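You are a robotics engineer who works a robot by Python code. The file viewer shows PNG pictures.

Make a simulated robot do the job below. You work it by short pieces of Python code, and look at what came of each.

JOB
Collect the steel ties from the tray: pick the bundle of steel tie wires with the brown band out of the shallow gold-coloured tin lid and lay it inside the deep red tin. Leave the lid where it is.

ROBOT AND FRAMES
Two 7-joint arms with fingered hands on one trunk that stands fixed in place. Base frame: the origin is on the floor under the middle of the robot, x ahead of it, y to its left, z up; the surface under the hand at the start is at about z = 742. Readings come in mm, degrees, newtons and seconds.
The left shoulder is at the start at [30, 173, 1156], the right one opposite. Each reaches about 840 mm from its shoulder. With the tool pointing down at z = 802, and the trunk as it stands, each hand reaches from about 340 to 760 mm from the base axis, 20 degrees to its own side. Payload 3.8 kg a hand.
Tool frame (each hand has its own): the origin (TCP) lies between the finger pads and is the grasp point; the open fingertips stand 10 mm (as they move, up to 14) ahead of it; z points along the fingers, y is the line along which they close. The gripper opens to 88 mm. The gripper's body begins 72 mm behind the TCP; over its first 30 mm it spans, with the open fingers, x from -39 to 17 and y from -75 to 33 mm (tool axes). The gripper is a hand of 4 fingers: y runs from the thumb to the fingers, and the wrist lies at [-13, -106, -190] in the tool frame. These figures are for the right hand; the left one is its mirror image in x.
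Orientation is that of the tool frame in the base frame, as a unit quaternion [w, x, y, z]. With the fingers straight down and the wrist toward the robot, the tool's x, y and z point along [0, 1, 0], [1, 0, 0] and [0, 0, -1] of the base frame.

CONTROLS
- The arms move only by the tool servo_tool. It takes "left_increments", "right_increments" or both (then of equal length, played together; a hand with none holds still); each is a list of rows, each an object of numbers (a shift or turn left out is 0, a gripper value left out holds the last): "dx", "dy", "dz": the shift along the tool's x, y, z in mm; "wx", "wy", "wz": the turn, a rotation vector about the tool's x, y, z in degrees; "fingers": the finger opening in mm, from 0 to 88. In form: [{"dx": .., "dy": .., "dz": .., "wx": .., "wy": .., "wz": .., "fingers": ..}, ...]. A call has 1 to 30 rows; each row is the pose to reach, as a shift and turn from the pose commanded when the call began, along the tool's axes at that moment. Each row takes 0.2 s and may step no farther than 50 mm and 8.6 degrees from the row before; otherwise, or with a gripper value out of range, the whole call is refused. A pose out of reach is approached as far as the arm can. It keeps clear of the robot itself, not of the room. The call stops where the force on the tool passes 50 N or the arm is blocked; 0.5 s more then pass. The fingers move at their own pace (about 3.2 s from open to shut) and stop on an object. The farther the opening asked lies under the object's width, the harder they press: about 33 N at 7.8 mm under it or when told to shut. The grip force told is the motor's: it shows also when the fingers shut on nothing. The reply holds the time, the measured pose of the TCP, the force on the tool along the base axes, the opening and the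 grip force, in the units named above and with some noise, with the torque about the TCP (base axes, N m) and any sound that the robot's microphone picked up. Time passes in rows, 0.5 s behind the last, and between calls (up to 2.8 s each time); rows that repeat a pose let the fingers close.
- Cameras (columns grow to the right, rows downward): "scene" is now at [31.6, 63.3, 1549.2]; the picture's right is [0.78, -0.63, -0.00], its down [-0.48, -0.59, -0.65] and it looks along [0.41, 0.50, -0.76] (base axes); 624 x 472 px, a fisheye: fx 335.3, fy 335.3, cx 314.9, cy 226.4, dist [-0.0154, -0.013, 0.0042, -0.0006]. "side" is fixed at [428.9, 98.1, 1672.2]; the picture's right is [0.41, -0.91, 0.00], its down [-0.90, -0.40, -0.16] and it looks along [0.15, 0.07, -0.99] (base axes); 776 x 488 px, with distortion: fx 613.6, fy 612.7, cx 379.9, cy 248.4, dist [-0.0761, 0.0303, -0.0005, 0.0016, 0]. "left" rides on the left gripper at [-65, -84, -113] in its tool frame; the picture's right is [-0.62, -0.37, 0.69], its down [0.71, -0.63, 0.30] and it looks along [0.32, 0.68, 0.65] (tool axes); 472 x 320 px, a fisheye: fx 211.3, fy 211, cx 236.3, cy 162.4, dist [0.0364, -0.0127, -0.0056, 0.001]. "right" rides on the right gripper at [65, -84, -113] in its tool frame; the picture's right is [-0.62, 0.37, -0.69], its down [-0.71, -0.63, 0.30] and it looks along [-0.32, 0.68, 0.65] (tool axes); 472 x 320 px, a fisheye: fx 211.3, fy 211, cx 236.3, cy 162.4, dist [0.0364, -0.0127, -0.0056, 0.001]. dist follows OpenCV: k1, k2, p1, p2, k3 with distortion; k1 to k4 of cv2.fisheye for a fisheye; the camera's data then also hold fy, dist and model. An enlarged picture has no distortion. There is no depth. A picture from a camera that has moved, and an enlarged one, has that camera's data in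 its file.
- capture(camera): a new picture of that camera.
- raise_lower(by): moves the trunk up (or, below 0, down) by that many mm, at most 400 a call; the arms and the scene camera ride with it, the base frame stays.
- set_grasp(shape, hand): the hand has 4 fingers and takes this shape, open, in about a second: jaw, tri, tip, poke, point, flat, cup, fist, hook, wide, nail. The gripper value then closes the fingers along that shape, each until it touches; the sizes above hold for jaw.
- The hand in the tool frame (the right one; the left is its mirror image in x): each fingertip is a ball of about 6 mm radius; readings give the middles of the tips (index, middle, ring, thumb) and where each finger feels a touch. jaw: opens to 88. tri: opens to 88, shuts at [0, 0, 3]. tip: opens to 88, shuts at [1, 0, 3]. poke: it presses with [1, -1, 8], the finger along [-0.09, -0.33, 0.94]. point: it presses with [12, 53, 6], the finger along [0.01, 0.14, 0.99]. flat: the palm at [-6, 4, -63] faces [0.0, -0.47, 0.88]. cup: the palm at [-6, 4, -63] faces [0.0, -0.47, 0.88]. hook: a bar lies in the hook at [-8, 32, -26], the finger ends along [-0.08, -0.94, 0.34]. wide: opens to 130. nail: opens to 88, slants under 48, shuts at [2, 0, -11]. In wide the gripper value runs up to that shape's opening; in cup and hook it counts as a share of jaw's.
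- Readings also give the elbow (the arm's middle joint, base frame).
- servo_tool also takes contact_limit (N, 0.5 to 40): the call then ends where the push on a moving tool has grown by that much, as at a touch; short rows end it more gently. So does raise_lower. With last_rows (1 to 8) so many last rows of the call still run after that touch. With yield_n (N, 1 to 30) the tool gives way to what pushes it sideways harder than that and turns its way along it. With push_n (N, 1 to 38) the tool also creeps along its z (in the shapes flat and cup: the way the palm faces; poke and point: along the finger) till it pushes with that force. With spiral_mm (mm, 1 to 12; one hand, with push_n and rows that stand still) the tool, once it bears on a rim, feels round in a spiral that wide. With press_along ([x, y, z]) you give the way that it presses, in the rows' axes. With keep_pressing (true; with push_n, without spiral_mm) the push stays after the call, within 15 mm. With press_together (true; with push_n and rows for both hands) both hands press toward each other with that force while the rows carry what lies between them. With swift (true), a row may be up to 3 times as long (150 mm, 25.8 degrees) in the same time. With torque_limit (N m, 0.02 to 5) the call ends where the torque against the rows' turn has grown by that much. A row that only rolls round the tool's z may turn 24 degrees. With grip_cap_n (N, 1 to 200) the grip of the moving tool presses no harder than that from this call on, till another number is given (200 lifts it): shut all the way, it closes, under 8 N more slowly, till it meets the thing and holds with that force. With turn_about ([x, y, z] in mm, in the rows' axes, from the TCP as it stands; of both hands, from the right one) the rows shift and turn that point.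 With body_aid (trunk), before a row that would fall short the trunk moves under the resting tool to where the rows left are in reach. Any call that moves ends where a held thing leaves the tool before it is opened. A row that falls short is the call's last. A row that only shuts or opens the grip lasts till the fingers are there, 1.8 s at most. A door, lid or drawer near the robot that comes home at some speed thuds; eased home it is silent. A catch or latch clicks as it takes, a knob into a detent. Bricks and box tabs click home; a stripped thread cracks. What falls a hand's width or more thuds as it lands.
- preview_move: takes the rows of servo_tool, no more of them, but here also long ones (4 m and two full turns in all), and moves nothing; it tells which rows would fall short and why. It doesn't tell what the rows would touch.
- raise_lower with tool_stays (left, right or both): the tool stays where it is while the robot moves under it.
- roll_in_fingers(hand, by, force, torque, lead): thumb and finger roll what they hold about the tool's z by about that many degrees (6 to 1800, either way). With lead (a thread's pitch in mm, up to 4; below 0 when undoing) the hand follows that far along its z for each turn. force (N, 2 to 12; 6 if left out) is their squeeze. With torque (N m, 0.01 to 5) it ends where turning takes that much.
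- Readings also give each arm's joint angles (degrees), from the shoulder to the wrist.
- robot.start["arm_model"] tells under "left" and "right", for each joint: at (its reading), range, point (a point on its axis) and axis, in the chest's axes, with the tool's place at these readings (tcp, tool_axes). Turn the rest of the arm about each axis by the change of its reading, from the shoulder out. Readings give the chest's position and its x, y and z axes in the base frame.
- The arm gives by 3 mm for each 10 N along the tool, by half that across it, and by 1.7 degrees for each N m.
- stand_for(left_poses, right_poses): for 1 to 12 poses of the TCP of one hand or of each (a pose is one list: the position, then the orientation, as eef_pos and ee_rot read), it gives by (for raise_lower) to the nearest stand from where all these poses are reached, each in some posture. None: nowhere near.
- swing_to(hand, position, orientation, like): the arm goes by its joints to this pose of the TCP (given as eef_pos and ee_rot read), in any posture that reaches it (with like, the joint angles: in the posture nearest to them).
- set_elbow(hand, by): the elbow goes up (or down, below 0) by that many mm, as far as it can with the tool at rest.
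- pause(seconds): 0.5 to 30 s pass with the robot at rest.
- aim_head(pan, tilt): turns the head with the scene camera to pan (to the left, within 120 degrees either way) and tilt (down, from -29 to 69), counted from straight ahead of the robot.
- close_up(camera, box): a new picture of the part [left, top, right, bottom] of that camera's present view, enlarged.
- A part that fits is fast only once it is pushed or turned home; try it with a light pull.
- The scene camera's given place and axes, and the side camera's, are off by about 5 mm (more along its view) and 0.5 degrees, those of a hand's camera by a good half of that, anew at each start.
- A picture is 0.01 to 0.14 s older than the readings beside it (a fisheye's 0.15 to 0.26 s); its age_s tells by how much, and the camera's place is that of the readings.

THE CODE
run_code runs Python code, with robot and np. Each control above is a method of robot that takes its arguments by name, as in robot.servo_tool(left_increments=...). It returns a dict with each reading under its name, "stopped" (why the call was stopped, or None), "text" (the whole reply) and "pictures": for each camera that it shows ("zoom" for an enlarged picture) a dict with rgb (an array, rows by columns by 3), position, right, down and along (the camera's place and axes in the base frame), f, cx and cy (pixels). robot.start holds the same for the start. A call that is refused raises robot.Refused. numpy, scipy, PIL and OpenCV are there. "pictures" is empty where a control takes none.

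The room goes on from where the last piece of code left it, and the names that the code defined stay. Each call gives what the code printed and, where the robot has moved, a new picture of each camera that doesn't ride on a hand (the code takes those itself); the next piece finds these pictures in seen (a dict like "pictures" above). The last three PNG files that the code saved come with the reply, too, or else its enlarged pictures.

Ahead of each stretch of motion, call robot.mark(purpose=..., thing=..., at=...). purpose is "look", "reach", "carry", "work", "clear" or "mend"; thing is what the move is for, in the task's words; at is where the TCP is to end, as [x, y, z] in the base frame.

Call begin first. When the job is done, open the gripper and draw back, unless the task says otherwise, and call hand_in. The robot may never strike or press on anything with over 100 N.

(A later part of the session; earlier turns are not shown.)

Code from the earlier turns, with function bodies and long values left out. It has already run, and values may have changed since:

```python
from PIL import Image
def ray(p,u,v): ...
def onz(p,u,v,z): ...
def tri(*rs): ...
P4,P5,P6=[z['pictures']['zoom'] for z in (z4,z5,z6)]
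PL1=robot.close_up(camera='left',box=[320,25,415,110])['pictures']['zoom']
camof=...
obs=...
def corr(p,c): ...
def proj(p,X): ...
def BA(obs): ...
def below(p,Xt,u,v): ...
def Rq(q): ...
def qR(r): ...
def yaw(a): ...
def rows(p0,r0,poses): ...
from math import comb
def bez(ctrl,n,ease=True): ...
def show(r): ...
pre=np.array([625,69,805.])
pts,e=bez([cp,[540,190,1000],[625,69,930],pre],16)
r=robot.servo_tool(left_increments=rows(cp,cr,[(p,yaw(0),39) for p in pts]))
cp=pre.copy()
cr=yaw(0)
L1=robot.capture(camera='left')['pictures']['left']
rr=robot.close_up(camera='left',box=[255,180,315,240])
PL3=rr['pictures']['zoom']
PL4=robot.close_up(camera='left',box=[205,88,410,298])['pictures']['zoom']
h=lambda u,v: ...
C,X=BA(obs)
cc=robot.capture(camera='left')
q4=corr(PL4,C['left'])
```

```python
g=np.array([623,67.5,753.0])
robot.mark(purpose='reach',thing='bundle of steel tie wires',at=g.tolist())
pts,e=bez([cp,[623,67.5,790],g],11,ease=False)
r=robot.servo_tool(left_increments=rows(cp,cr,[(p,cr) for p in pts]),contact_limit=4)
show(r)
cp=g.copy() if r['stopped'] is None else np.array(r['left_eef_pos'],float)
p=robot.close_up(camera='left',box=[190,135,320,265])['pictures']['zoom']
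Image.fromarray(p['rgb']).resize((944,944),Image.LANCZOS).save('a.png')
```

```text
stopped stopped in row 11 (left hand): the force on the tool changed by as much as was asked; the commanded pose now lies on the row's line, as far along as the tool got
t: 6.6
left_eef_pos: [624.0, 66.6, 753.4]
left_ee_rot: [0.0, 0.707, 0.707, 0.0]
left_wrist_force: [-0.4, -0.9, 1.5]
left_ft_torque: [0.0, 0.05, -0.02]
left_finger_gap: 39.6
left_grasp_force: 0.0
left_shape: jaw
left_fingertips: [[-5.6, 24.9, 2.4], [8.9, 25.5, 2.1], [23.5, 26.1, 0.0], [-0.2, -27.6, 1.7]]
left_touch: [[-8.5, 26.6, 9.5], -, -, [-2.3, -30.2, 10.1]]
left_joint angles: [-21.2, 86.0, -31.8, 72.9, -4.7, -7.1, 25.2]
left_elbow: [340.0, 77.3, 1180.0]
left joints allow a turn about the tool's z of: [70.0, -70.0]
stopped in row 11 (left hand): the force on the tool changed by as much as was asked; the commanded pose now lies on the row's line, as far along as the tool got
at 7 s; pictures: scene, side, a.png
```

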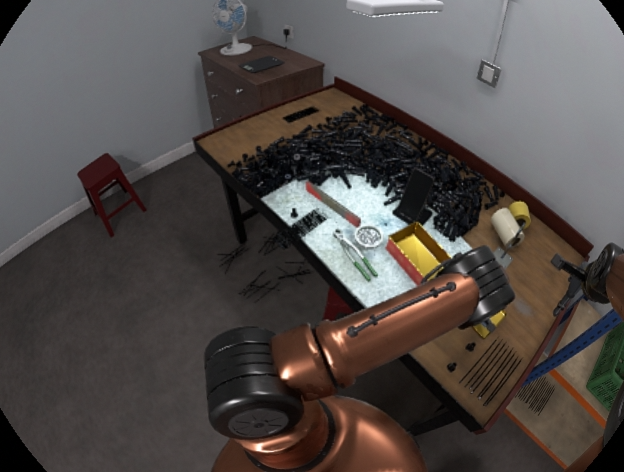

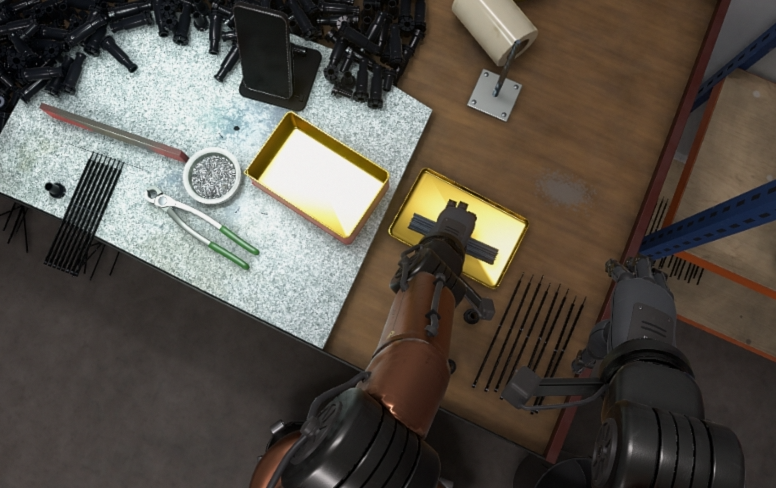

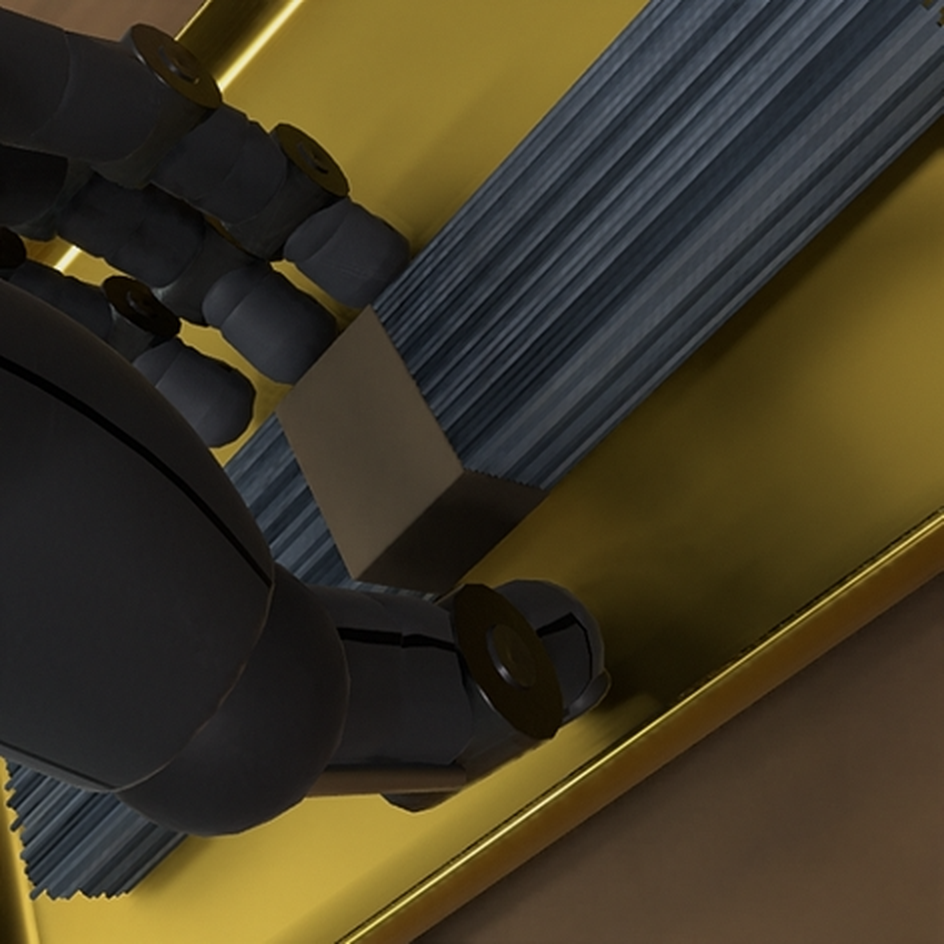

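```python
cp=np.array([623,67.5,753.4])
g=cp+[0,0,1.2]
robot.mark(purpose='reach',thing='bundle of steel tie wires',at=g.tolist())
r=robot.servo_tool(left_increments=rows(cp,cr,[(g,cr,0),(g,cr,0)]),grip_cap_n=20)
cp=g.copy()
show(r)
p=robot.close_up(camera='left',box=[190,135,320,265])['pictures']['zoom']
Image.fromarray(p['rgb']).resize((944,944),Image.LANCZOS).save('a.png')
p=robot.close_up(camera='side',box=[380,160,540,300])['pictures']['zoom']
Image.fromarray(p['rgb']).save('b.png')
```

```text
stopped None
t: 7.5
left_eef_pos: [623.5, 67.4, 755.1]
left_ee_rot: [0.0, 0.707, 0.707, 0.0]
left_wrist_force: [1.6, 0.0, -0.3]
left_ft_torque: [0.02, 0.0, -0.04]
left_finger_gap: 23.4
left_grasp_force: 1.1
left_shape: jaw
left_fingertips: [[-5.1, 17.2, 2.8], [8.4, 16.7, 3.0], [22.3, 17.0, 0.8], [0.6, -17.8, 2.0]]
left_touch: [[-4.8, 11.7, 3.1], [9.3, 12.1, 3.3], -, [0.6, -12.9, 3.5]]
left_joint angles: [-21.5, 85.9, -31.9, 73.2, -4.6, -7.1, 25.2]
left_elbow: [337.5, 75.2, 1181.0]
left joints allow a turn about the tool's z of: [70.0, -70.0]
at 8 s; pictures: scene, side, a.png, b.png
```

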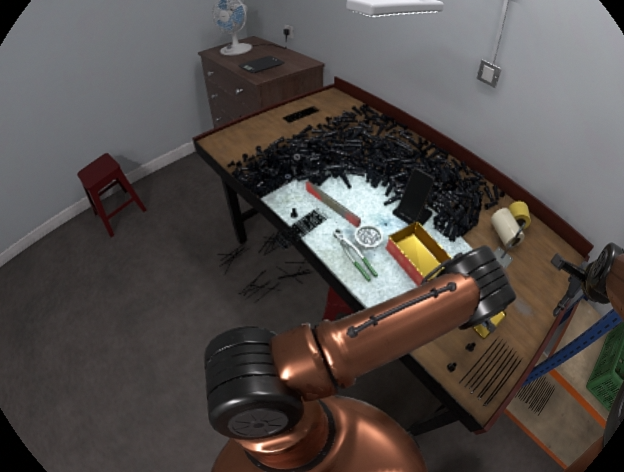

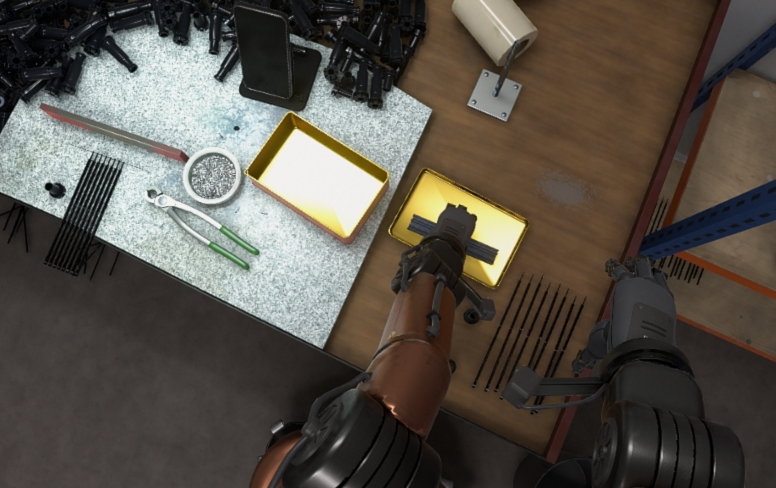

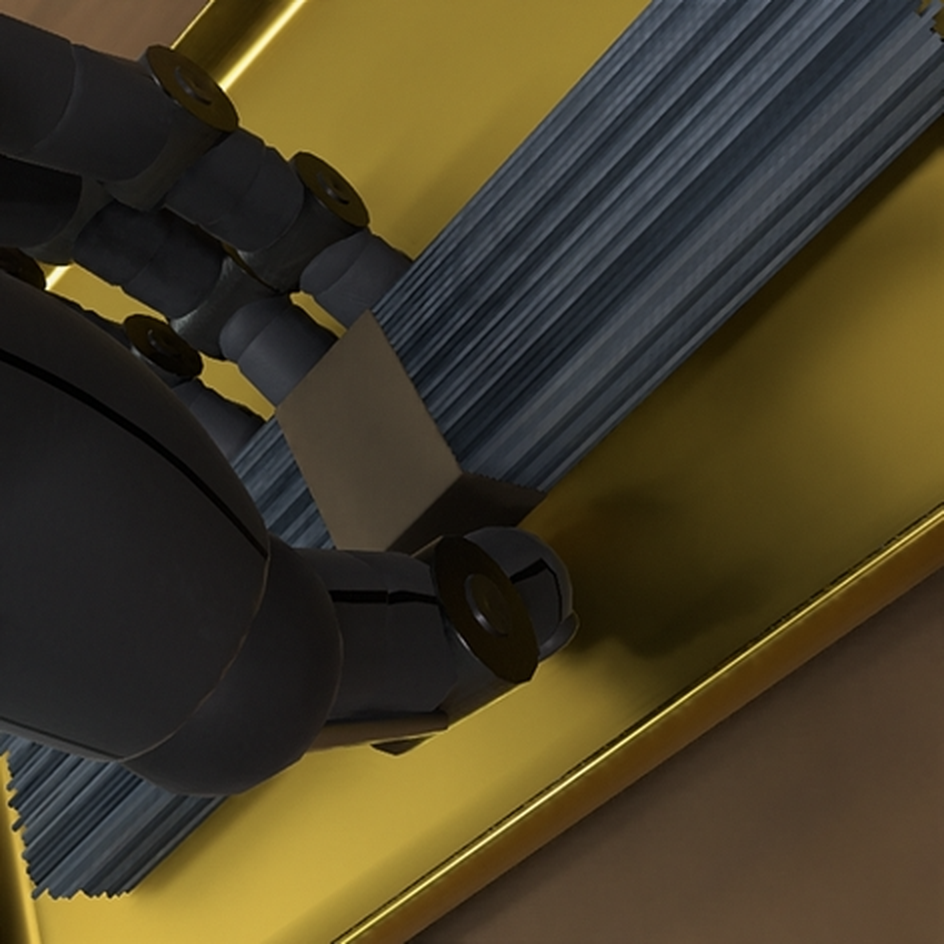

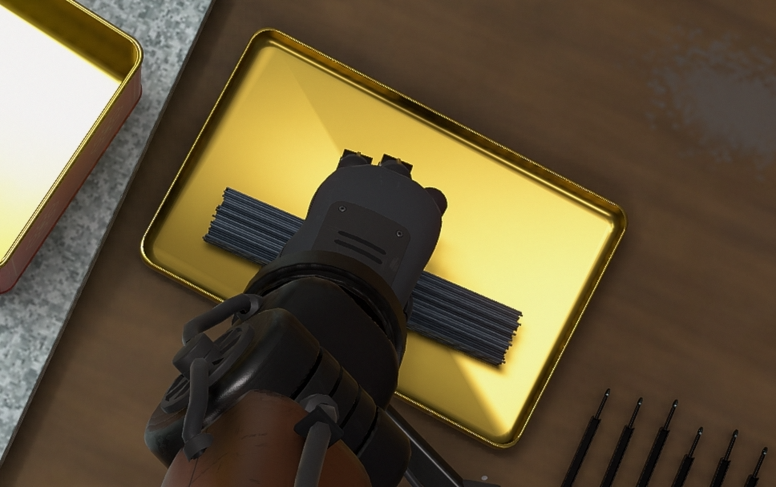

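```python
r=robot.pause(seconds=0.5)
show(r)
p=robot.close_up(camera='left',box=[190,135,320,265])['pictures']['zoom']
Image.fromarray(p['rgb']).resize((944,944),Image.LANCZOS).save('a.png')
```

```text
stopped None
t: 8.0
left_eef_pos: [623.0, 67.5, 754.9]
left_ee_rot: [-0.001, 0.708, 0.706, 0.0]
left_wrist_force: [0.8, 0.5, -0.7]
left_mean force: [-0.35, -0.08, 0.11]
left_ft_torque: [0.04, -0.03, -0.02]
left_finger_gap: 21.4
left_grasp_force: 19.8
left_shape: jaw
left_fingertips: [[-5.0, 16.8, 3.4], [9.7, 15.7, 3.2], [23.7, 15.7, 0.0], [-0.8, -15.8, 1.7]]
left_touch: [[-4.1, 12.7, 2.6], [9.4, 11.3, 3.3], [22.7, 12.3, -0.1], [-0.4, -12.4, 2.9]]
left_joint angles: [-21.5, 85.9, -31.9, 73.3, -4.7, -7.2, 25.2]
left_elbow: [337.5, 75.2, 1181.0]
at 8 s; pictures: scene, side, a.png
```

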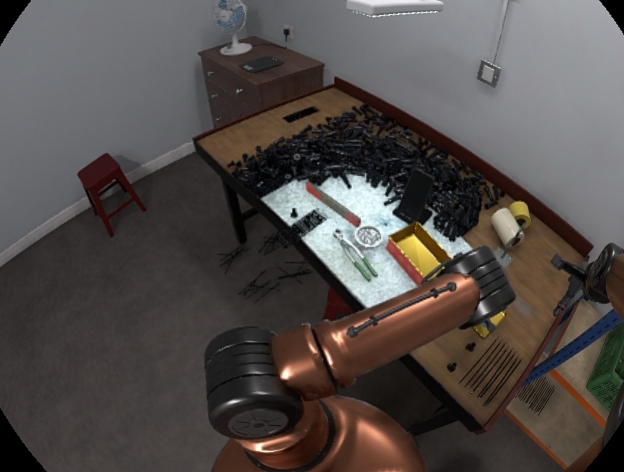

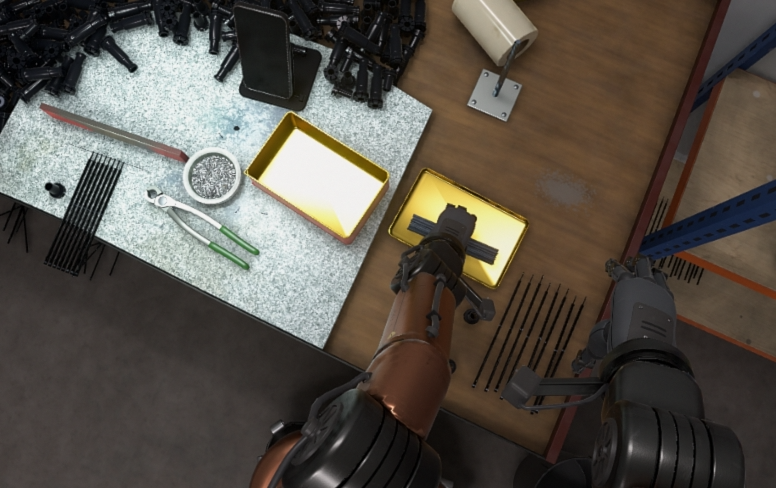

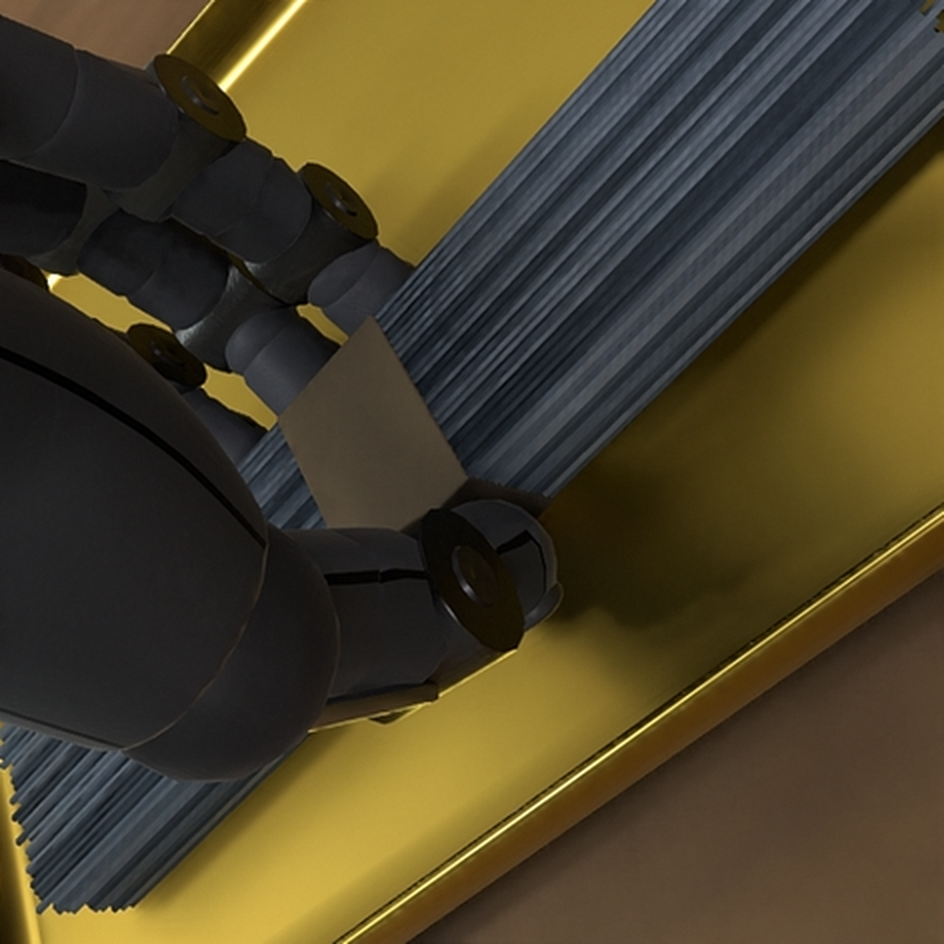

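```python
hov=np.array([620,285.5,850.])
pts,e=bez([cp,cp+[0,0,120],[623,67.5,900],[620,285.5,915],hov],20)
print(np.c_[pts,np.linalg.norm(np.diff(np.vstack([cp,pts]),axis=0),axis=1)])
assert all(p[2]>850-1e-6 for p in pts if p[1]>105)
yw=-10*np.clip((e-0.15)/0.75,0,1)
robot.mark(purpose='carry',thing='bundle of steel tie wires',at=[620,285.5,771])
r=robot.servo_tool(left_increments=rows(cp,cr,[(p,yaw(a)) for p,a in zip(pts,yw)]))
show(r)
if r['stopped'] is None: cp=hov.copy();cr=yaw(-10)
PL5=robot.close_up(camera='left',box=[150,70,420,320])['pictures']['zoom']
Image.fromarray(PL5['rgb']).resize((944,944),Image.LANCZOS).save('a.png')
P7=robot.close_up(camera='side',box=[235,100,405,255])['pictures']['zoom']
Image.fromarray(P7['rgb']).save('b.png')
L2=robot.capture(camera='left')['pictures']['left']
Image.fromarray(L2['rgb']).resize((944,640),Image.LANCZOS).save('l1.png')
```

```text
[[623.   67.5 756.6   2. ]
 [623.   67.5 762.7   6.1]
 [623.   67.6 772.7  10. ]
 [623.   67.8 786.3  13.6]
 [623.   68.7 803.1  16.9]
 [622.9  71.5 822.7  19.8]
 [622.8  78.5 843.7  22.1]
 [622.7  92.6 863.   23.9]
 [622.4 113.5 877.1  25.2]
 [622.  137.8 885.8  25.9]
 [621.7 163.3 890.3  25.9]
 [621.3 188.6 891.8  25.3]
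 [621.  212.6 890.8  24. ]
 [620.7 234.5 887.6  22.2]
 [620.4 253.6 882.4  19.8]
 [620.2 268.8 875.2  16.9]
 [620.1 279.2 866.5  13.5]
 [620.  284.2 858.    9.9]
 [620.  285.4 852.    6.1]
 [620.  285.5 850.    2. ]]
stopped None
t: 12.9
left_eef_pos: [620.7, 284.1, 849.6]
left_ee_rot: [-0.001, 0.765, 0.644, -0.002]
left_wrist_force: [0.4, 0.2, -3.2]
left_ft_torque: [-0.01, -0.01, 0.0]
left_finger_gap: 18.3
left_grasp_force: 20.4
left_shape: jaw
left_fingertips: [[-3.7, 15.8, 3.5], [9.7, 15.7, 3.2], [23.4, 15.4, 0.2], [-0.3, -15.9, 2.1]]
left_touch: [[-4.5, 12.3, 2.9], [9.3, 11.9, 3.0], [22.6, 11.0, -0.1], [0.7, -12.1, 1.6]]
left_joint angles: [23.6, 58.8, 6.7, 79.7, -34.1, 4.4, -5.4]
left_elbow: [299.8, 328.6, 1245.3]
left joints allow a turn about the tool's z of: [60.0, -110.0]
at 13 s; pictures: scene, side, a.png, b.png, l1.png
```

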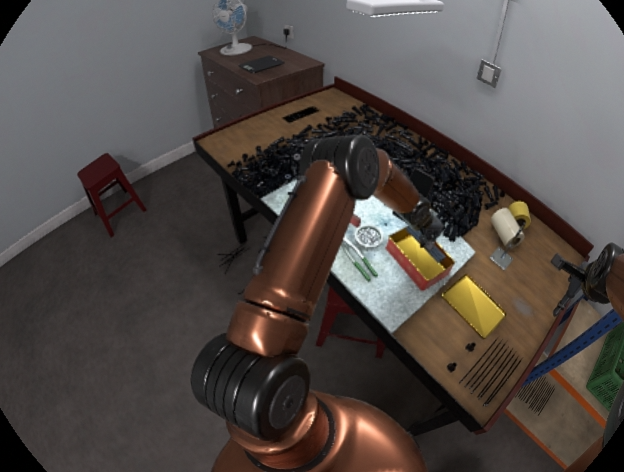

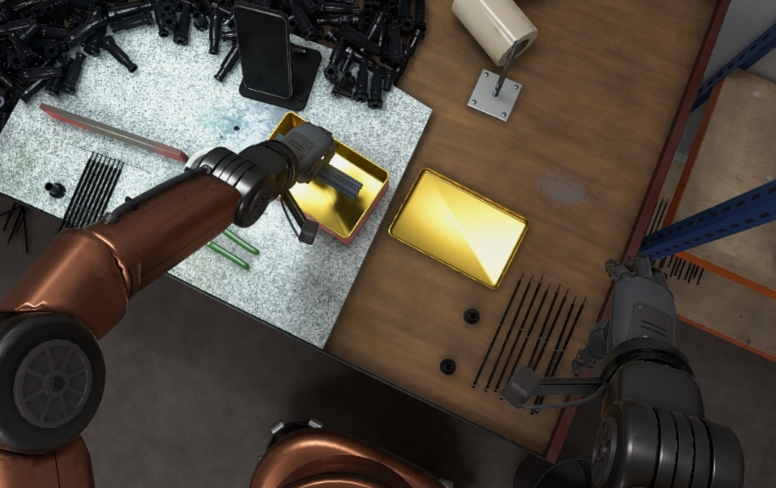

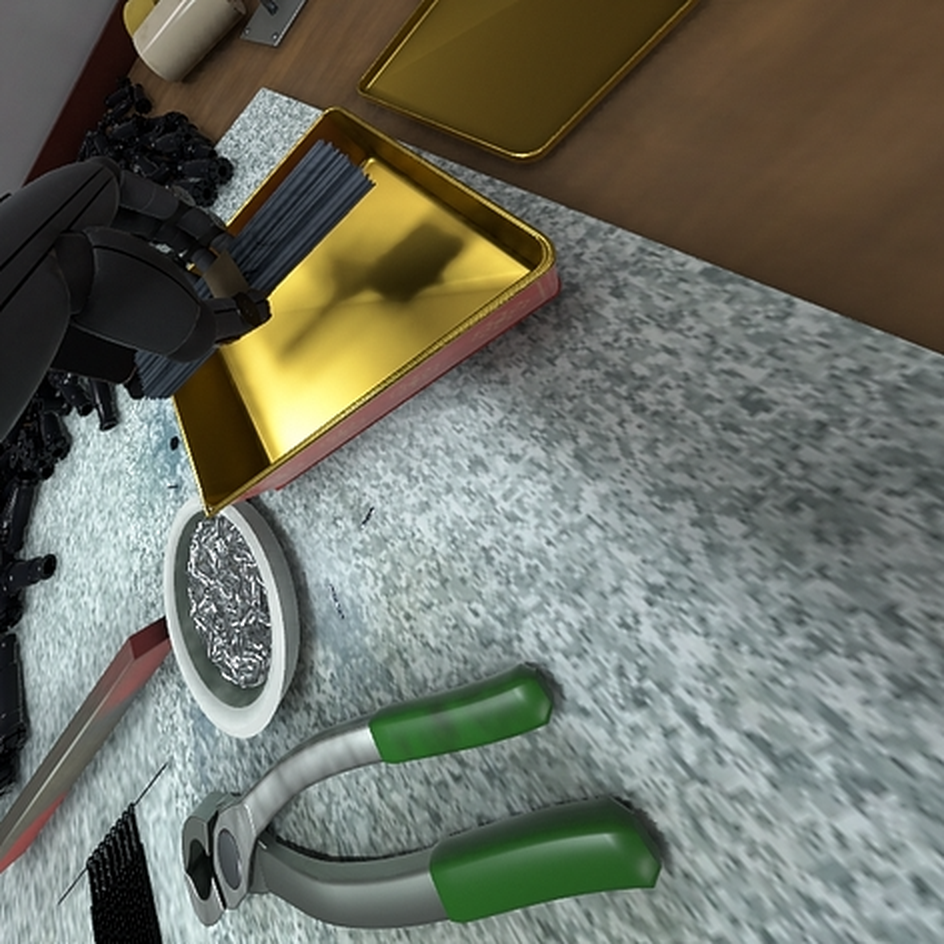

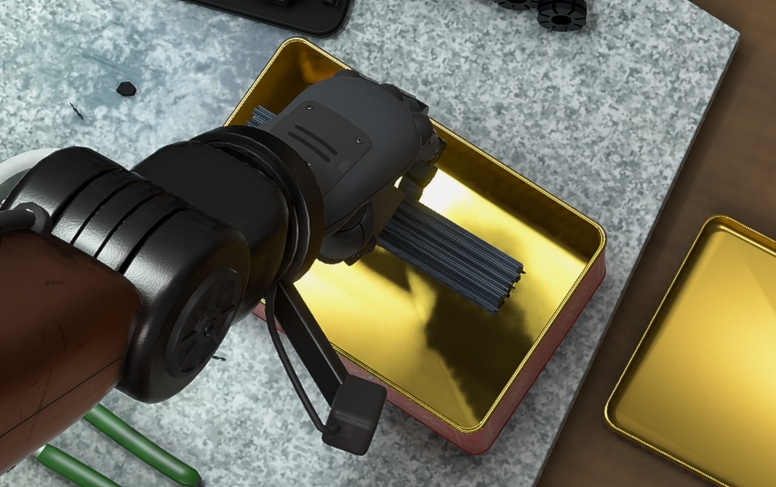

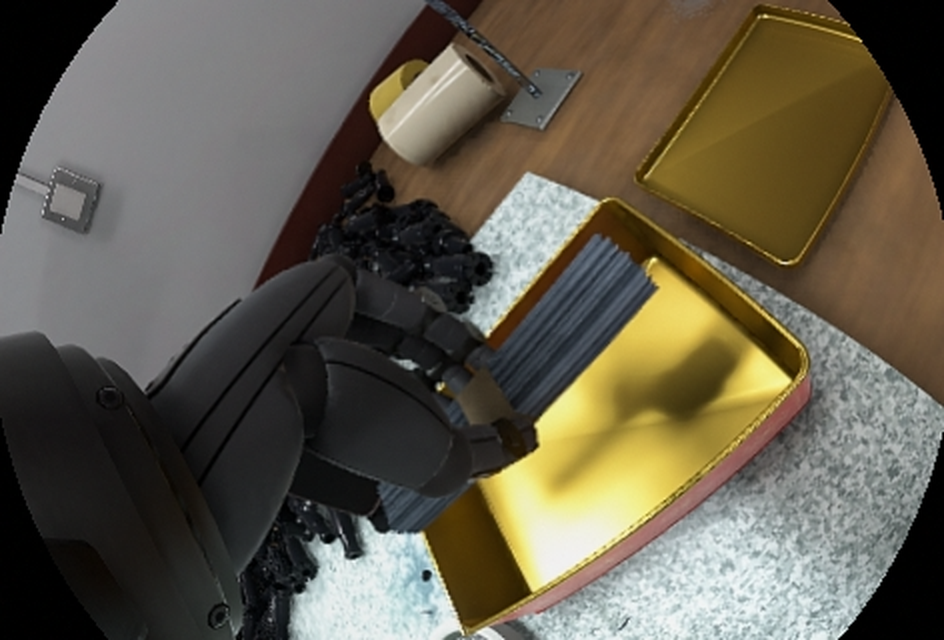

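```python
q7=corr(P7,C['side']);q5=corr(PL5,C['left'])
ex=yaw(-8.9).apply([1,0,0]);ey=yaw(-8.9).apply([0,1,0]);tc=np.array([617.4,287.8,0])
loc=lambda P:np.array([(P-tc)@ex,(P-tc)@ey,P[2]])
for n,uv in dict(FR=(524,263),NR=(500,300),FL=(257,105)).items(): print('bundle',n,loc(onz(q7,*uv,851.5)))
print('tri FR',loc(tri(ray(q7,524,263),ray(q5,*h(319,140)))[0]))
for n,uv in dict(right=(545,337),left=(245,92),far=(500,163),near=(410,398)).items(): print('rim side',n,loc(onz(q7,*uv,817)))
for n,uv in dict(right=(450,178),left=(190,455),far=(270,180),near=(400,374)).items(): print('rim hand',n,loc(onz(q5,*h(*uv),817)))
print('index PIP',loc(tri(ray(q7,436,149),ray(L2,213,150))[0]))
print('thumb', loc(tri(ray(q7,335,250),ray(L2,222,235))[0]))
```

```text
bundle FR [-69.8  16.3 851.5]
bundle NR [-70.1  -3.5 851.5]
bundle FL [ 70.5  12.3 851.5]
tri FR [-69.3  16.2 853. ]
rim side right [-90.8  -0.3 817. ]
rim side left [ 90.8  21.7 817. ]
rim side far [-28.1  57.6 817. ]
rim side near [-54.9 -57.4 817. ]
rim hand right [-88.8 -14.8 817. ]
rim hand left [ 90.5 -29.7 817. ]
rim hand far [-36.7  56.  817. ]
rim hand near [-24.6 -55.7 817. ]
index PIP [-15.7  32.1 879.8]
thumb [ -6.7 -31.7 892.7]
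at 13 s; pictures: none, as the robot has not moved
```

```python
robot.mark(purpose='carry',thing='bundle of steel tie wires',at=[618,285.8,771])
tg=np.array([618,285.8,765.])
pts,e=bez([cp,tg],17,ease=False)
r=robot.servo_tool(left_increments=rows(cp,cr,[(p,cr) for p in pts]),contact_limit=3.5)
show(r)
cp=tg.copy() if r['stopped'] is None else np.array(r['left_eef_pos'],float)
P7=robot.close_up(camera='side',box=[235,100,405,255])['pictures']['zoom']
Image.fromarray(P7['rgb']).save('b.png')
L2=robot.capture(camera='left')['pictures']['left']
Image.fromarray(L2['rgb']).resize((944,640),Image.LANCZOS).save('l1.png')
```

```text
stopped stopped in row 17 (left hand): the force on the tool changed by as much as was asked; the commanded pose now lies on the row's line, as far along as the tool got
t: 17.0
left_eef_pos: [620.2, 285.5, 772.7]
left_ee_rot: [-0.001, 0.765, 0.644, -0.001]
left_wrist_force: [0.5, 0.3, -0.9]
left_ft_torque: [0.0, 0.0, -0.05]
left_finger_gap: 18.5
left_grasp_force: 19.8
left_shape: jaw
left_fingertips: [[-4.3, 15.3, 2.6], [9.7, 15.4, 3.3], [24.4, 14.9, 0.2], [-0.3, -15.9, 2.1]]
left_touch: [[-3.8, 11.5, 3.3], [9.2, 12.1, 3.1], [23.8, 10.9, 0.0], [-0.3, -12.6, 1.7]]
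left_joint angles: [25.8, 69.8, 6.0, 72.1, -35.1, 0.4, -7.1]
left_elbow: [314.7, 326.3, 1182.9]
left joints allow a turn about the tool's z of: [50.0, -100.0]
stopped in row 17 (left hand): the force on the tool changed by as much as was asked; the commanded pose now lies on the row's line, as far along as the tool got
at 17 s; pictures: scene, side, b.png, l1.png
```

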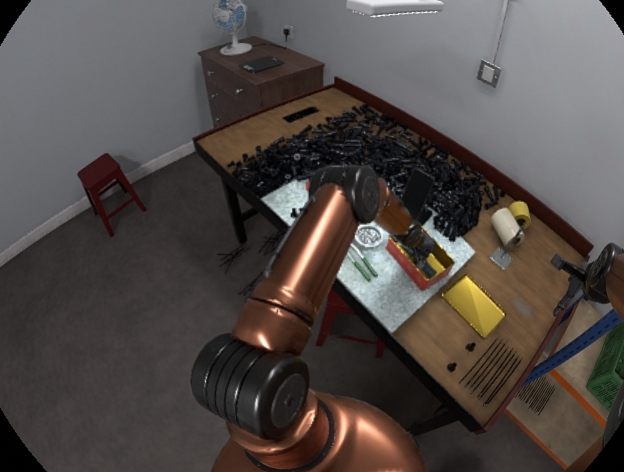

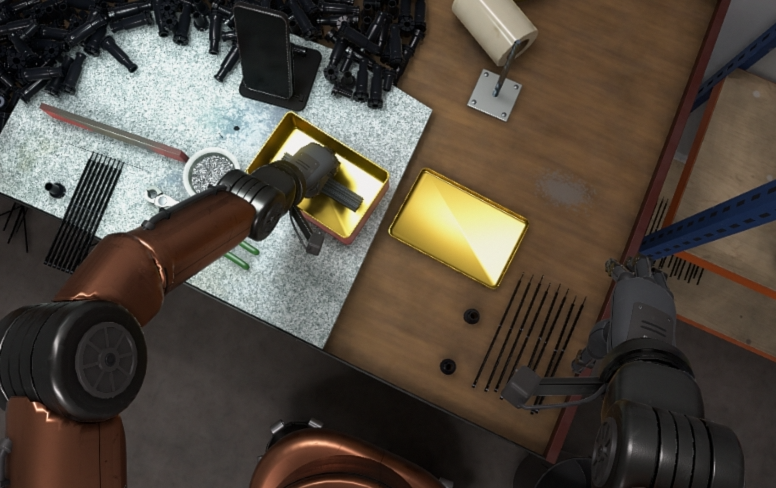

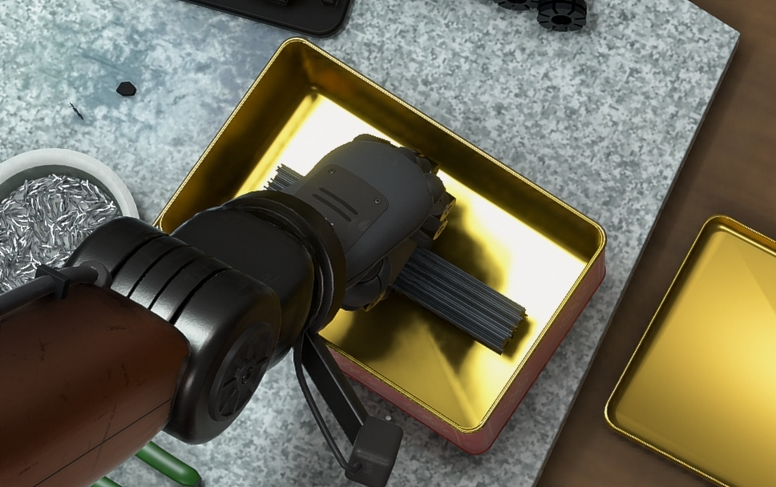

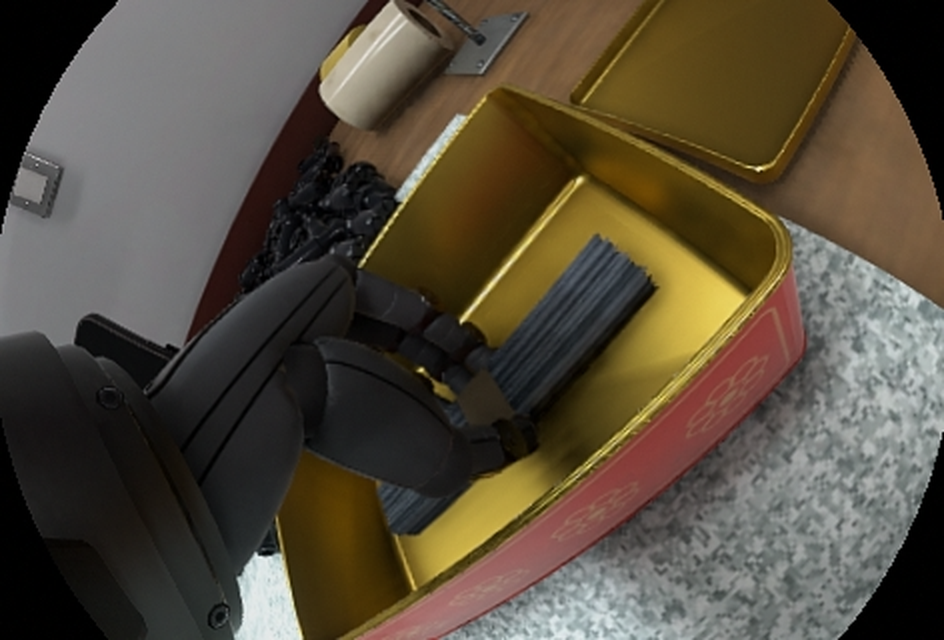

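```python
end=np.array([540,310,960.])
robot.mark(purpose='clear',thing='bundle of steel tie wires',at=end.tolist())
pts,e=bez([cp,cp+[0,0,110],cp+[0,0,150],end],12)
print(pts)
poses=[(cp,cr,38)]+[(p,cr,38 if p[2]<850 else 88) for p in pts]
r=robot.servo_tool(left_increments=rows(cp,cr,poses))
show(r)
P8=robot.close_up(camera='side',box=[235,100,405,255])['pictures']['zoom']
Image.fromarray(P8['rgb']).save('b.png')
P9=robot.close_up(camera='side',box=[380,160,540,300])['pictures']['zoom']
Image.fromarray(P9['rgb']).save('c.png')
L3=robot.capture(camera='left')['pictures']['left']
Image.fromarray(L3['rgb']).resize((944,640),Image.LANCZOS).save('l1.png')
```

```text
[[620.2 285.5 776.5]
 [620.2 285.5 787.7]
 [620.1 285.5 805.5]
 [619.6 285.7 828.7]
 [617.9 286.2 855.6]
 [613.1 287.7 884.1]
 [602.3 291.  910.7]
 [585.6 296.1 931.2]
 [567.8 301.5 944.9]
 [553.  306.  953.6]
 [543.3 309.  958.4]
 [540.  310.  960. ]]
stopped None
t: 20.7
left_eef_pos: [536.7, 310.3, 959.8]
left_ee_rot: [-0.001, 0.765, 0.644, 0.0]
left_wrist_force: [0.1, -1.3, 0.1]
left_ft_torque: [0.0, -0.02, 0.01]
left_finger_gap: 87.8
left_grasp_force: 0.1
left_shape: jaw
left_fingertips: [[-4.8, 51.1, 1.7], [9.9, 49.3, 2.1], [23.4, 50.7, 0.4], [0.4, -49.9, 0.5]]
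left_joint angles: [29.8, 34.5, 11.2, 103.7, -32.2, 5.0, -7.9]
left_elbow: [217.9, 349.3, 1352.9]
left joints allow a turn about the tool's z of: [120.0, -180.0]
at 21 s; pictures: scene, side, b.png, c.png, l1.png
```

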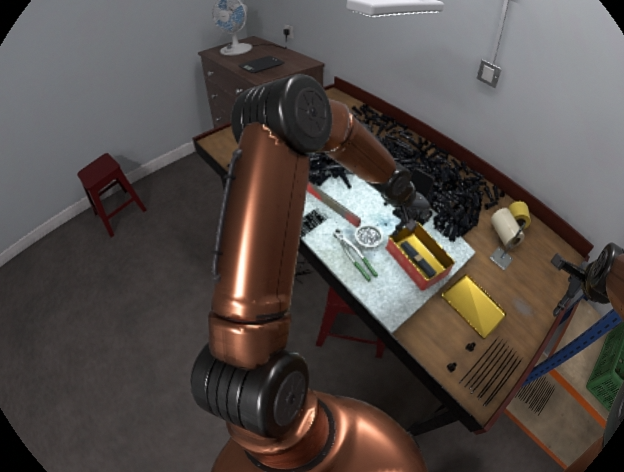

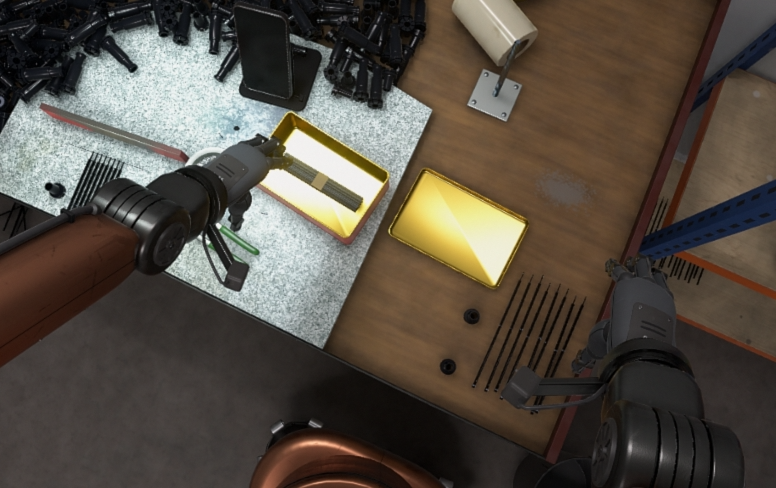

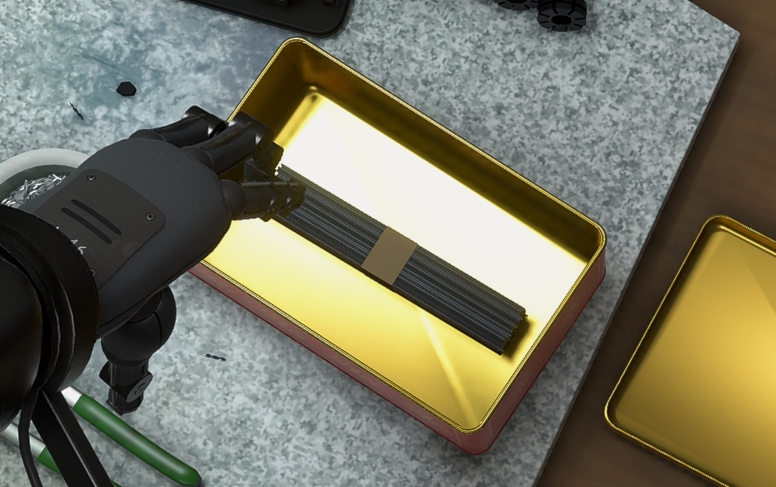

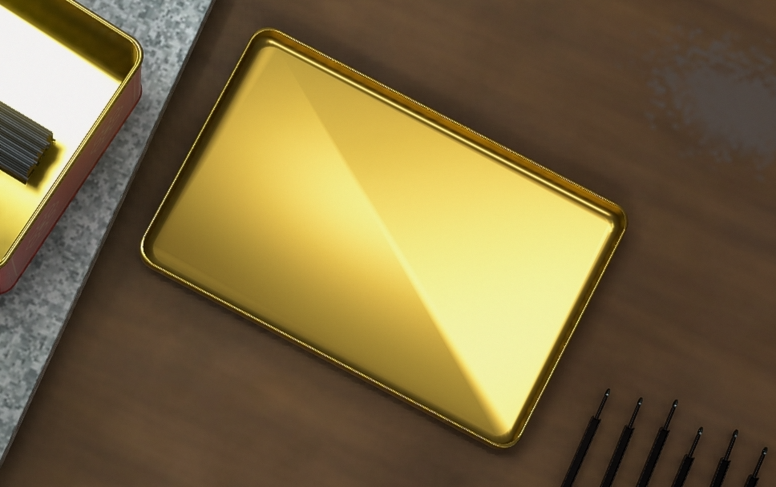

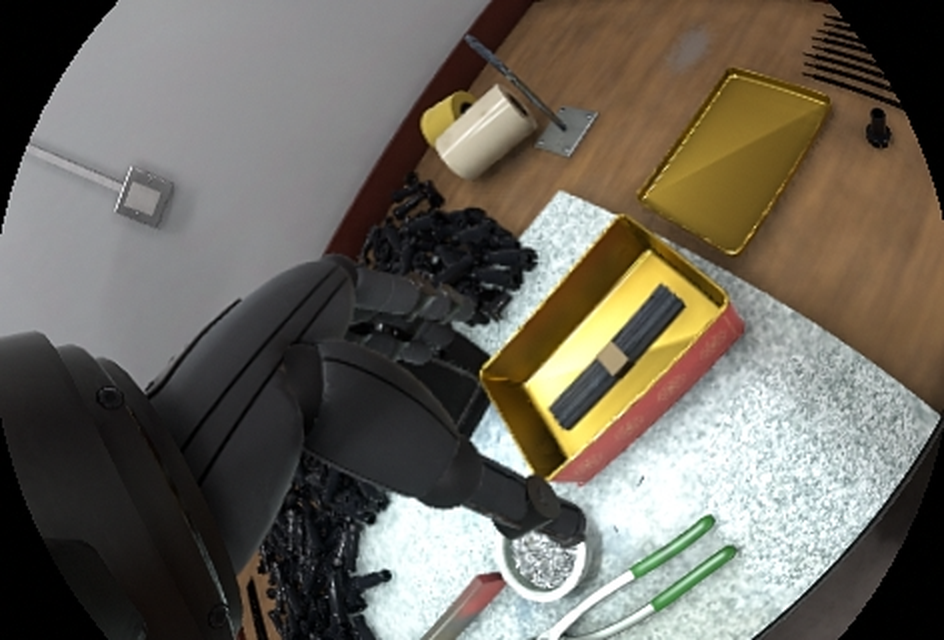

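Request:
hand_in()

```text
Handed in.
```

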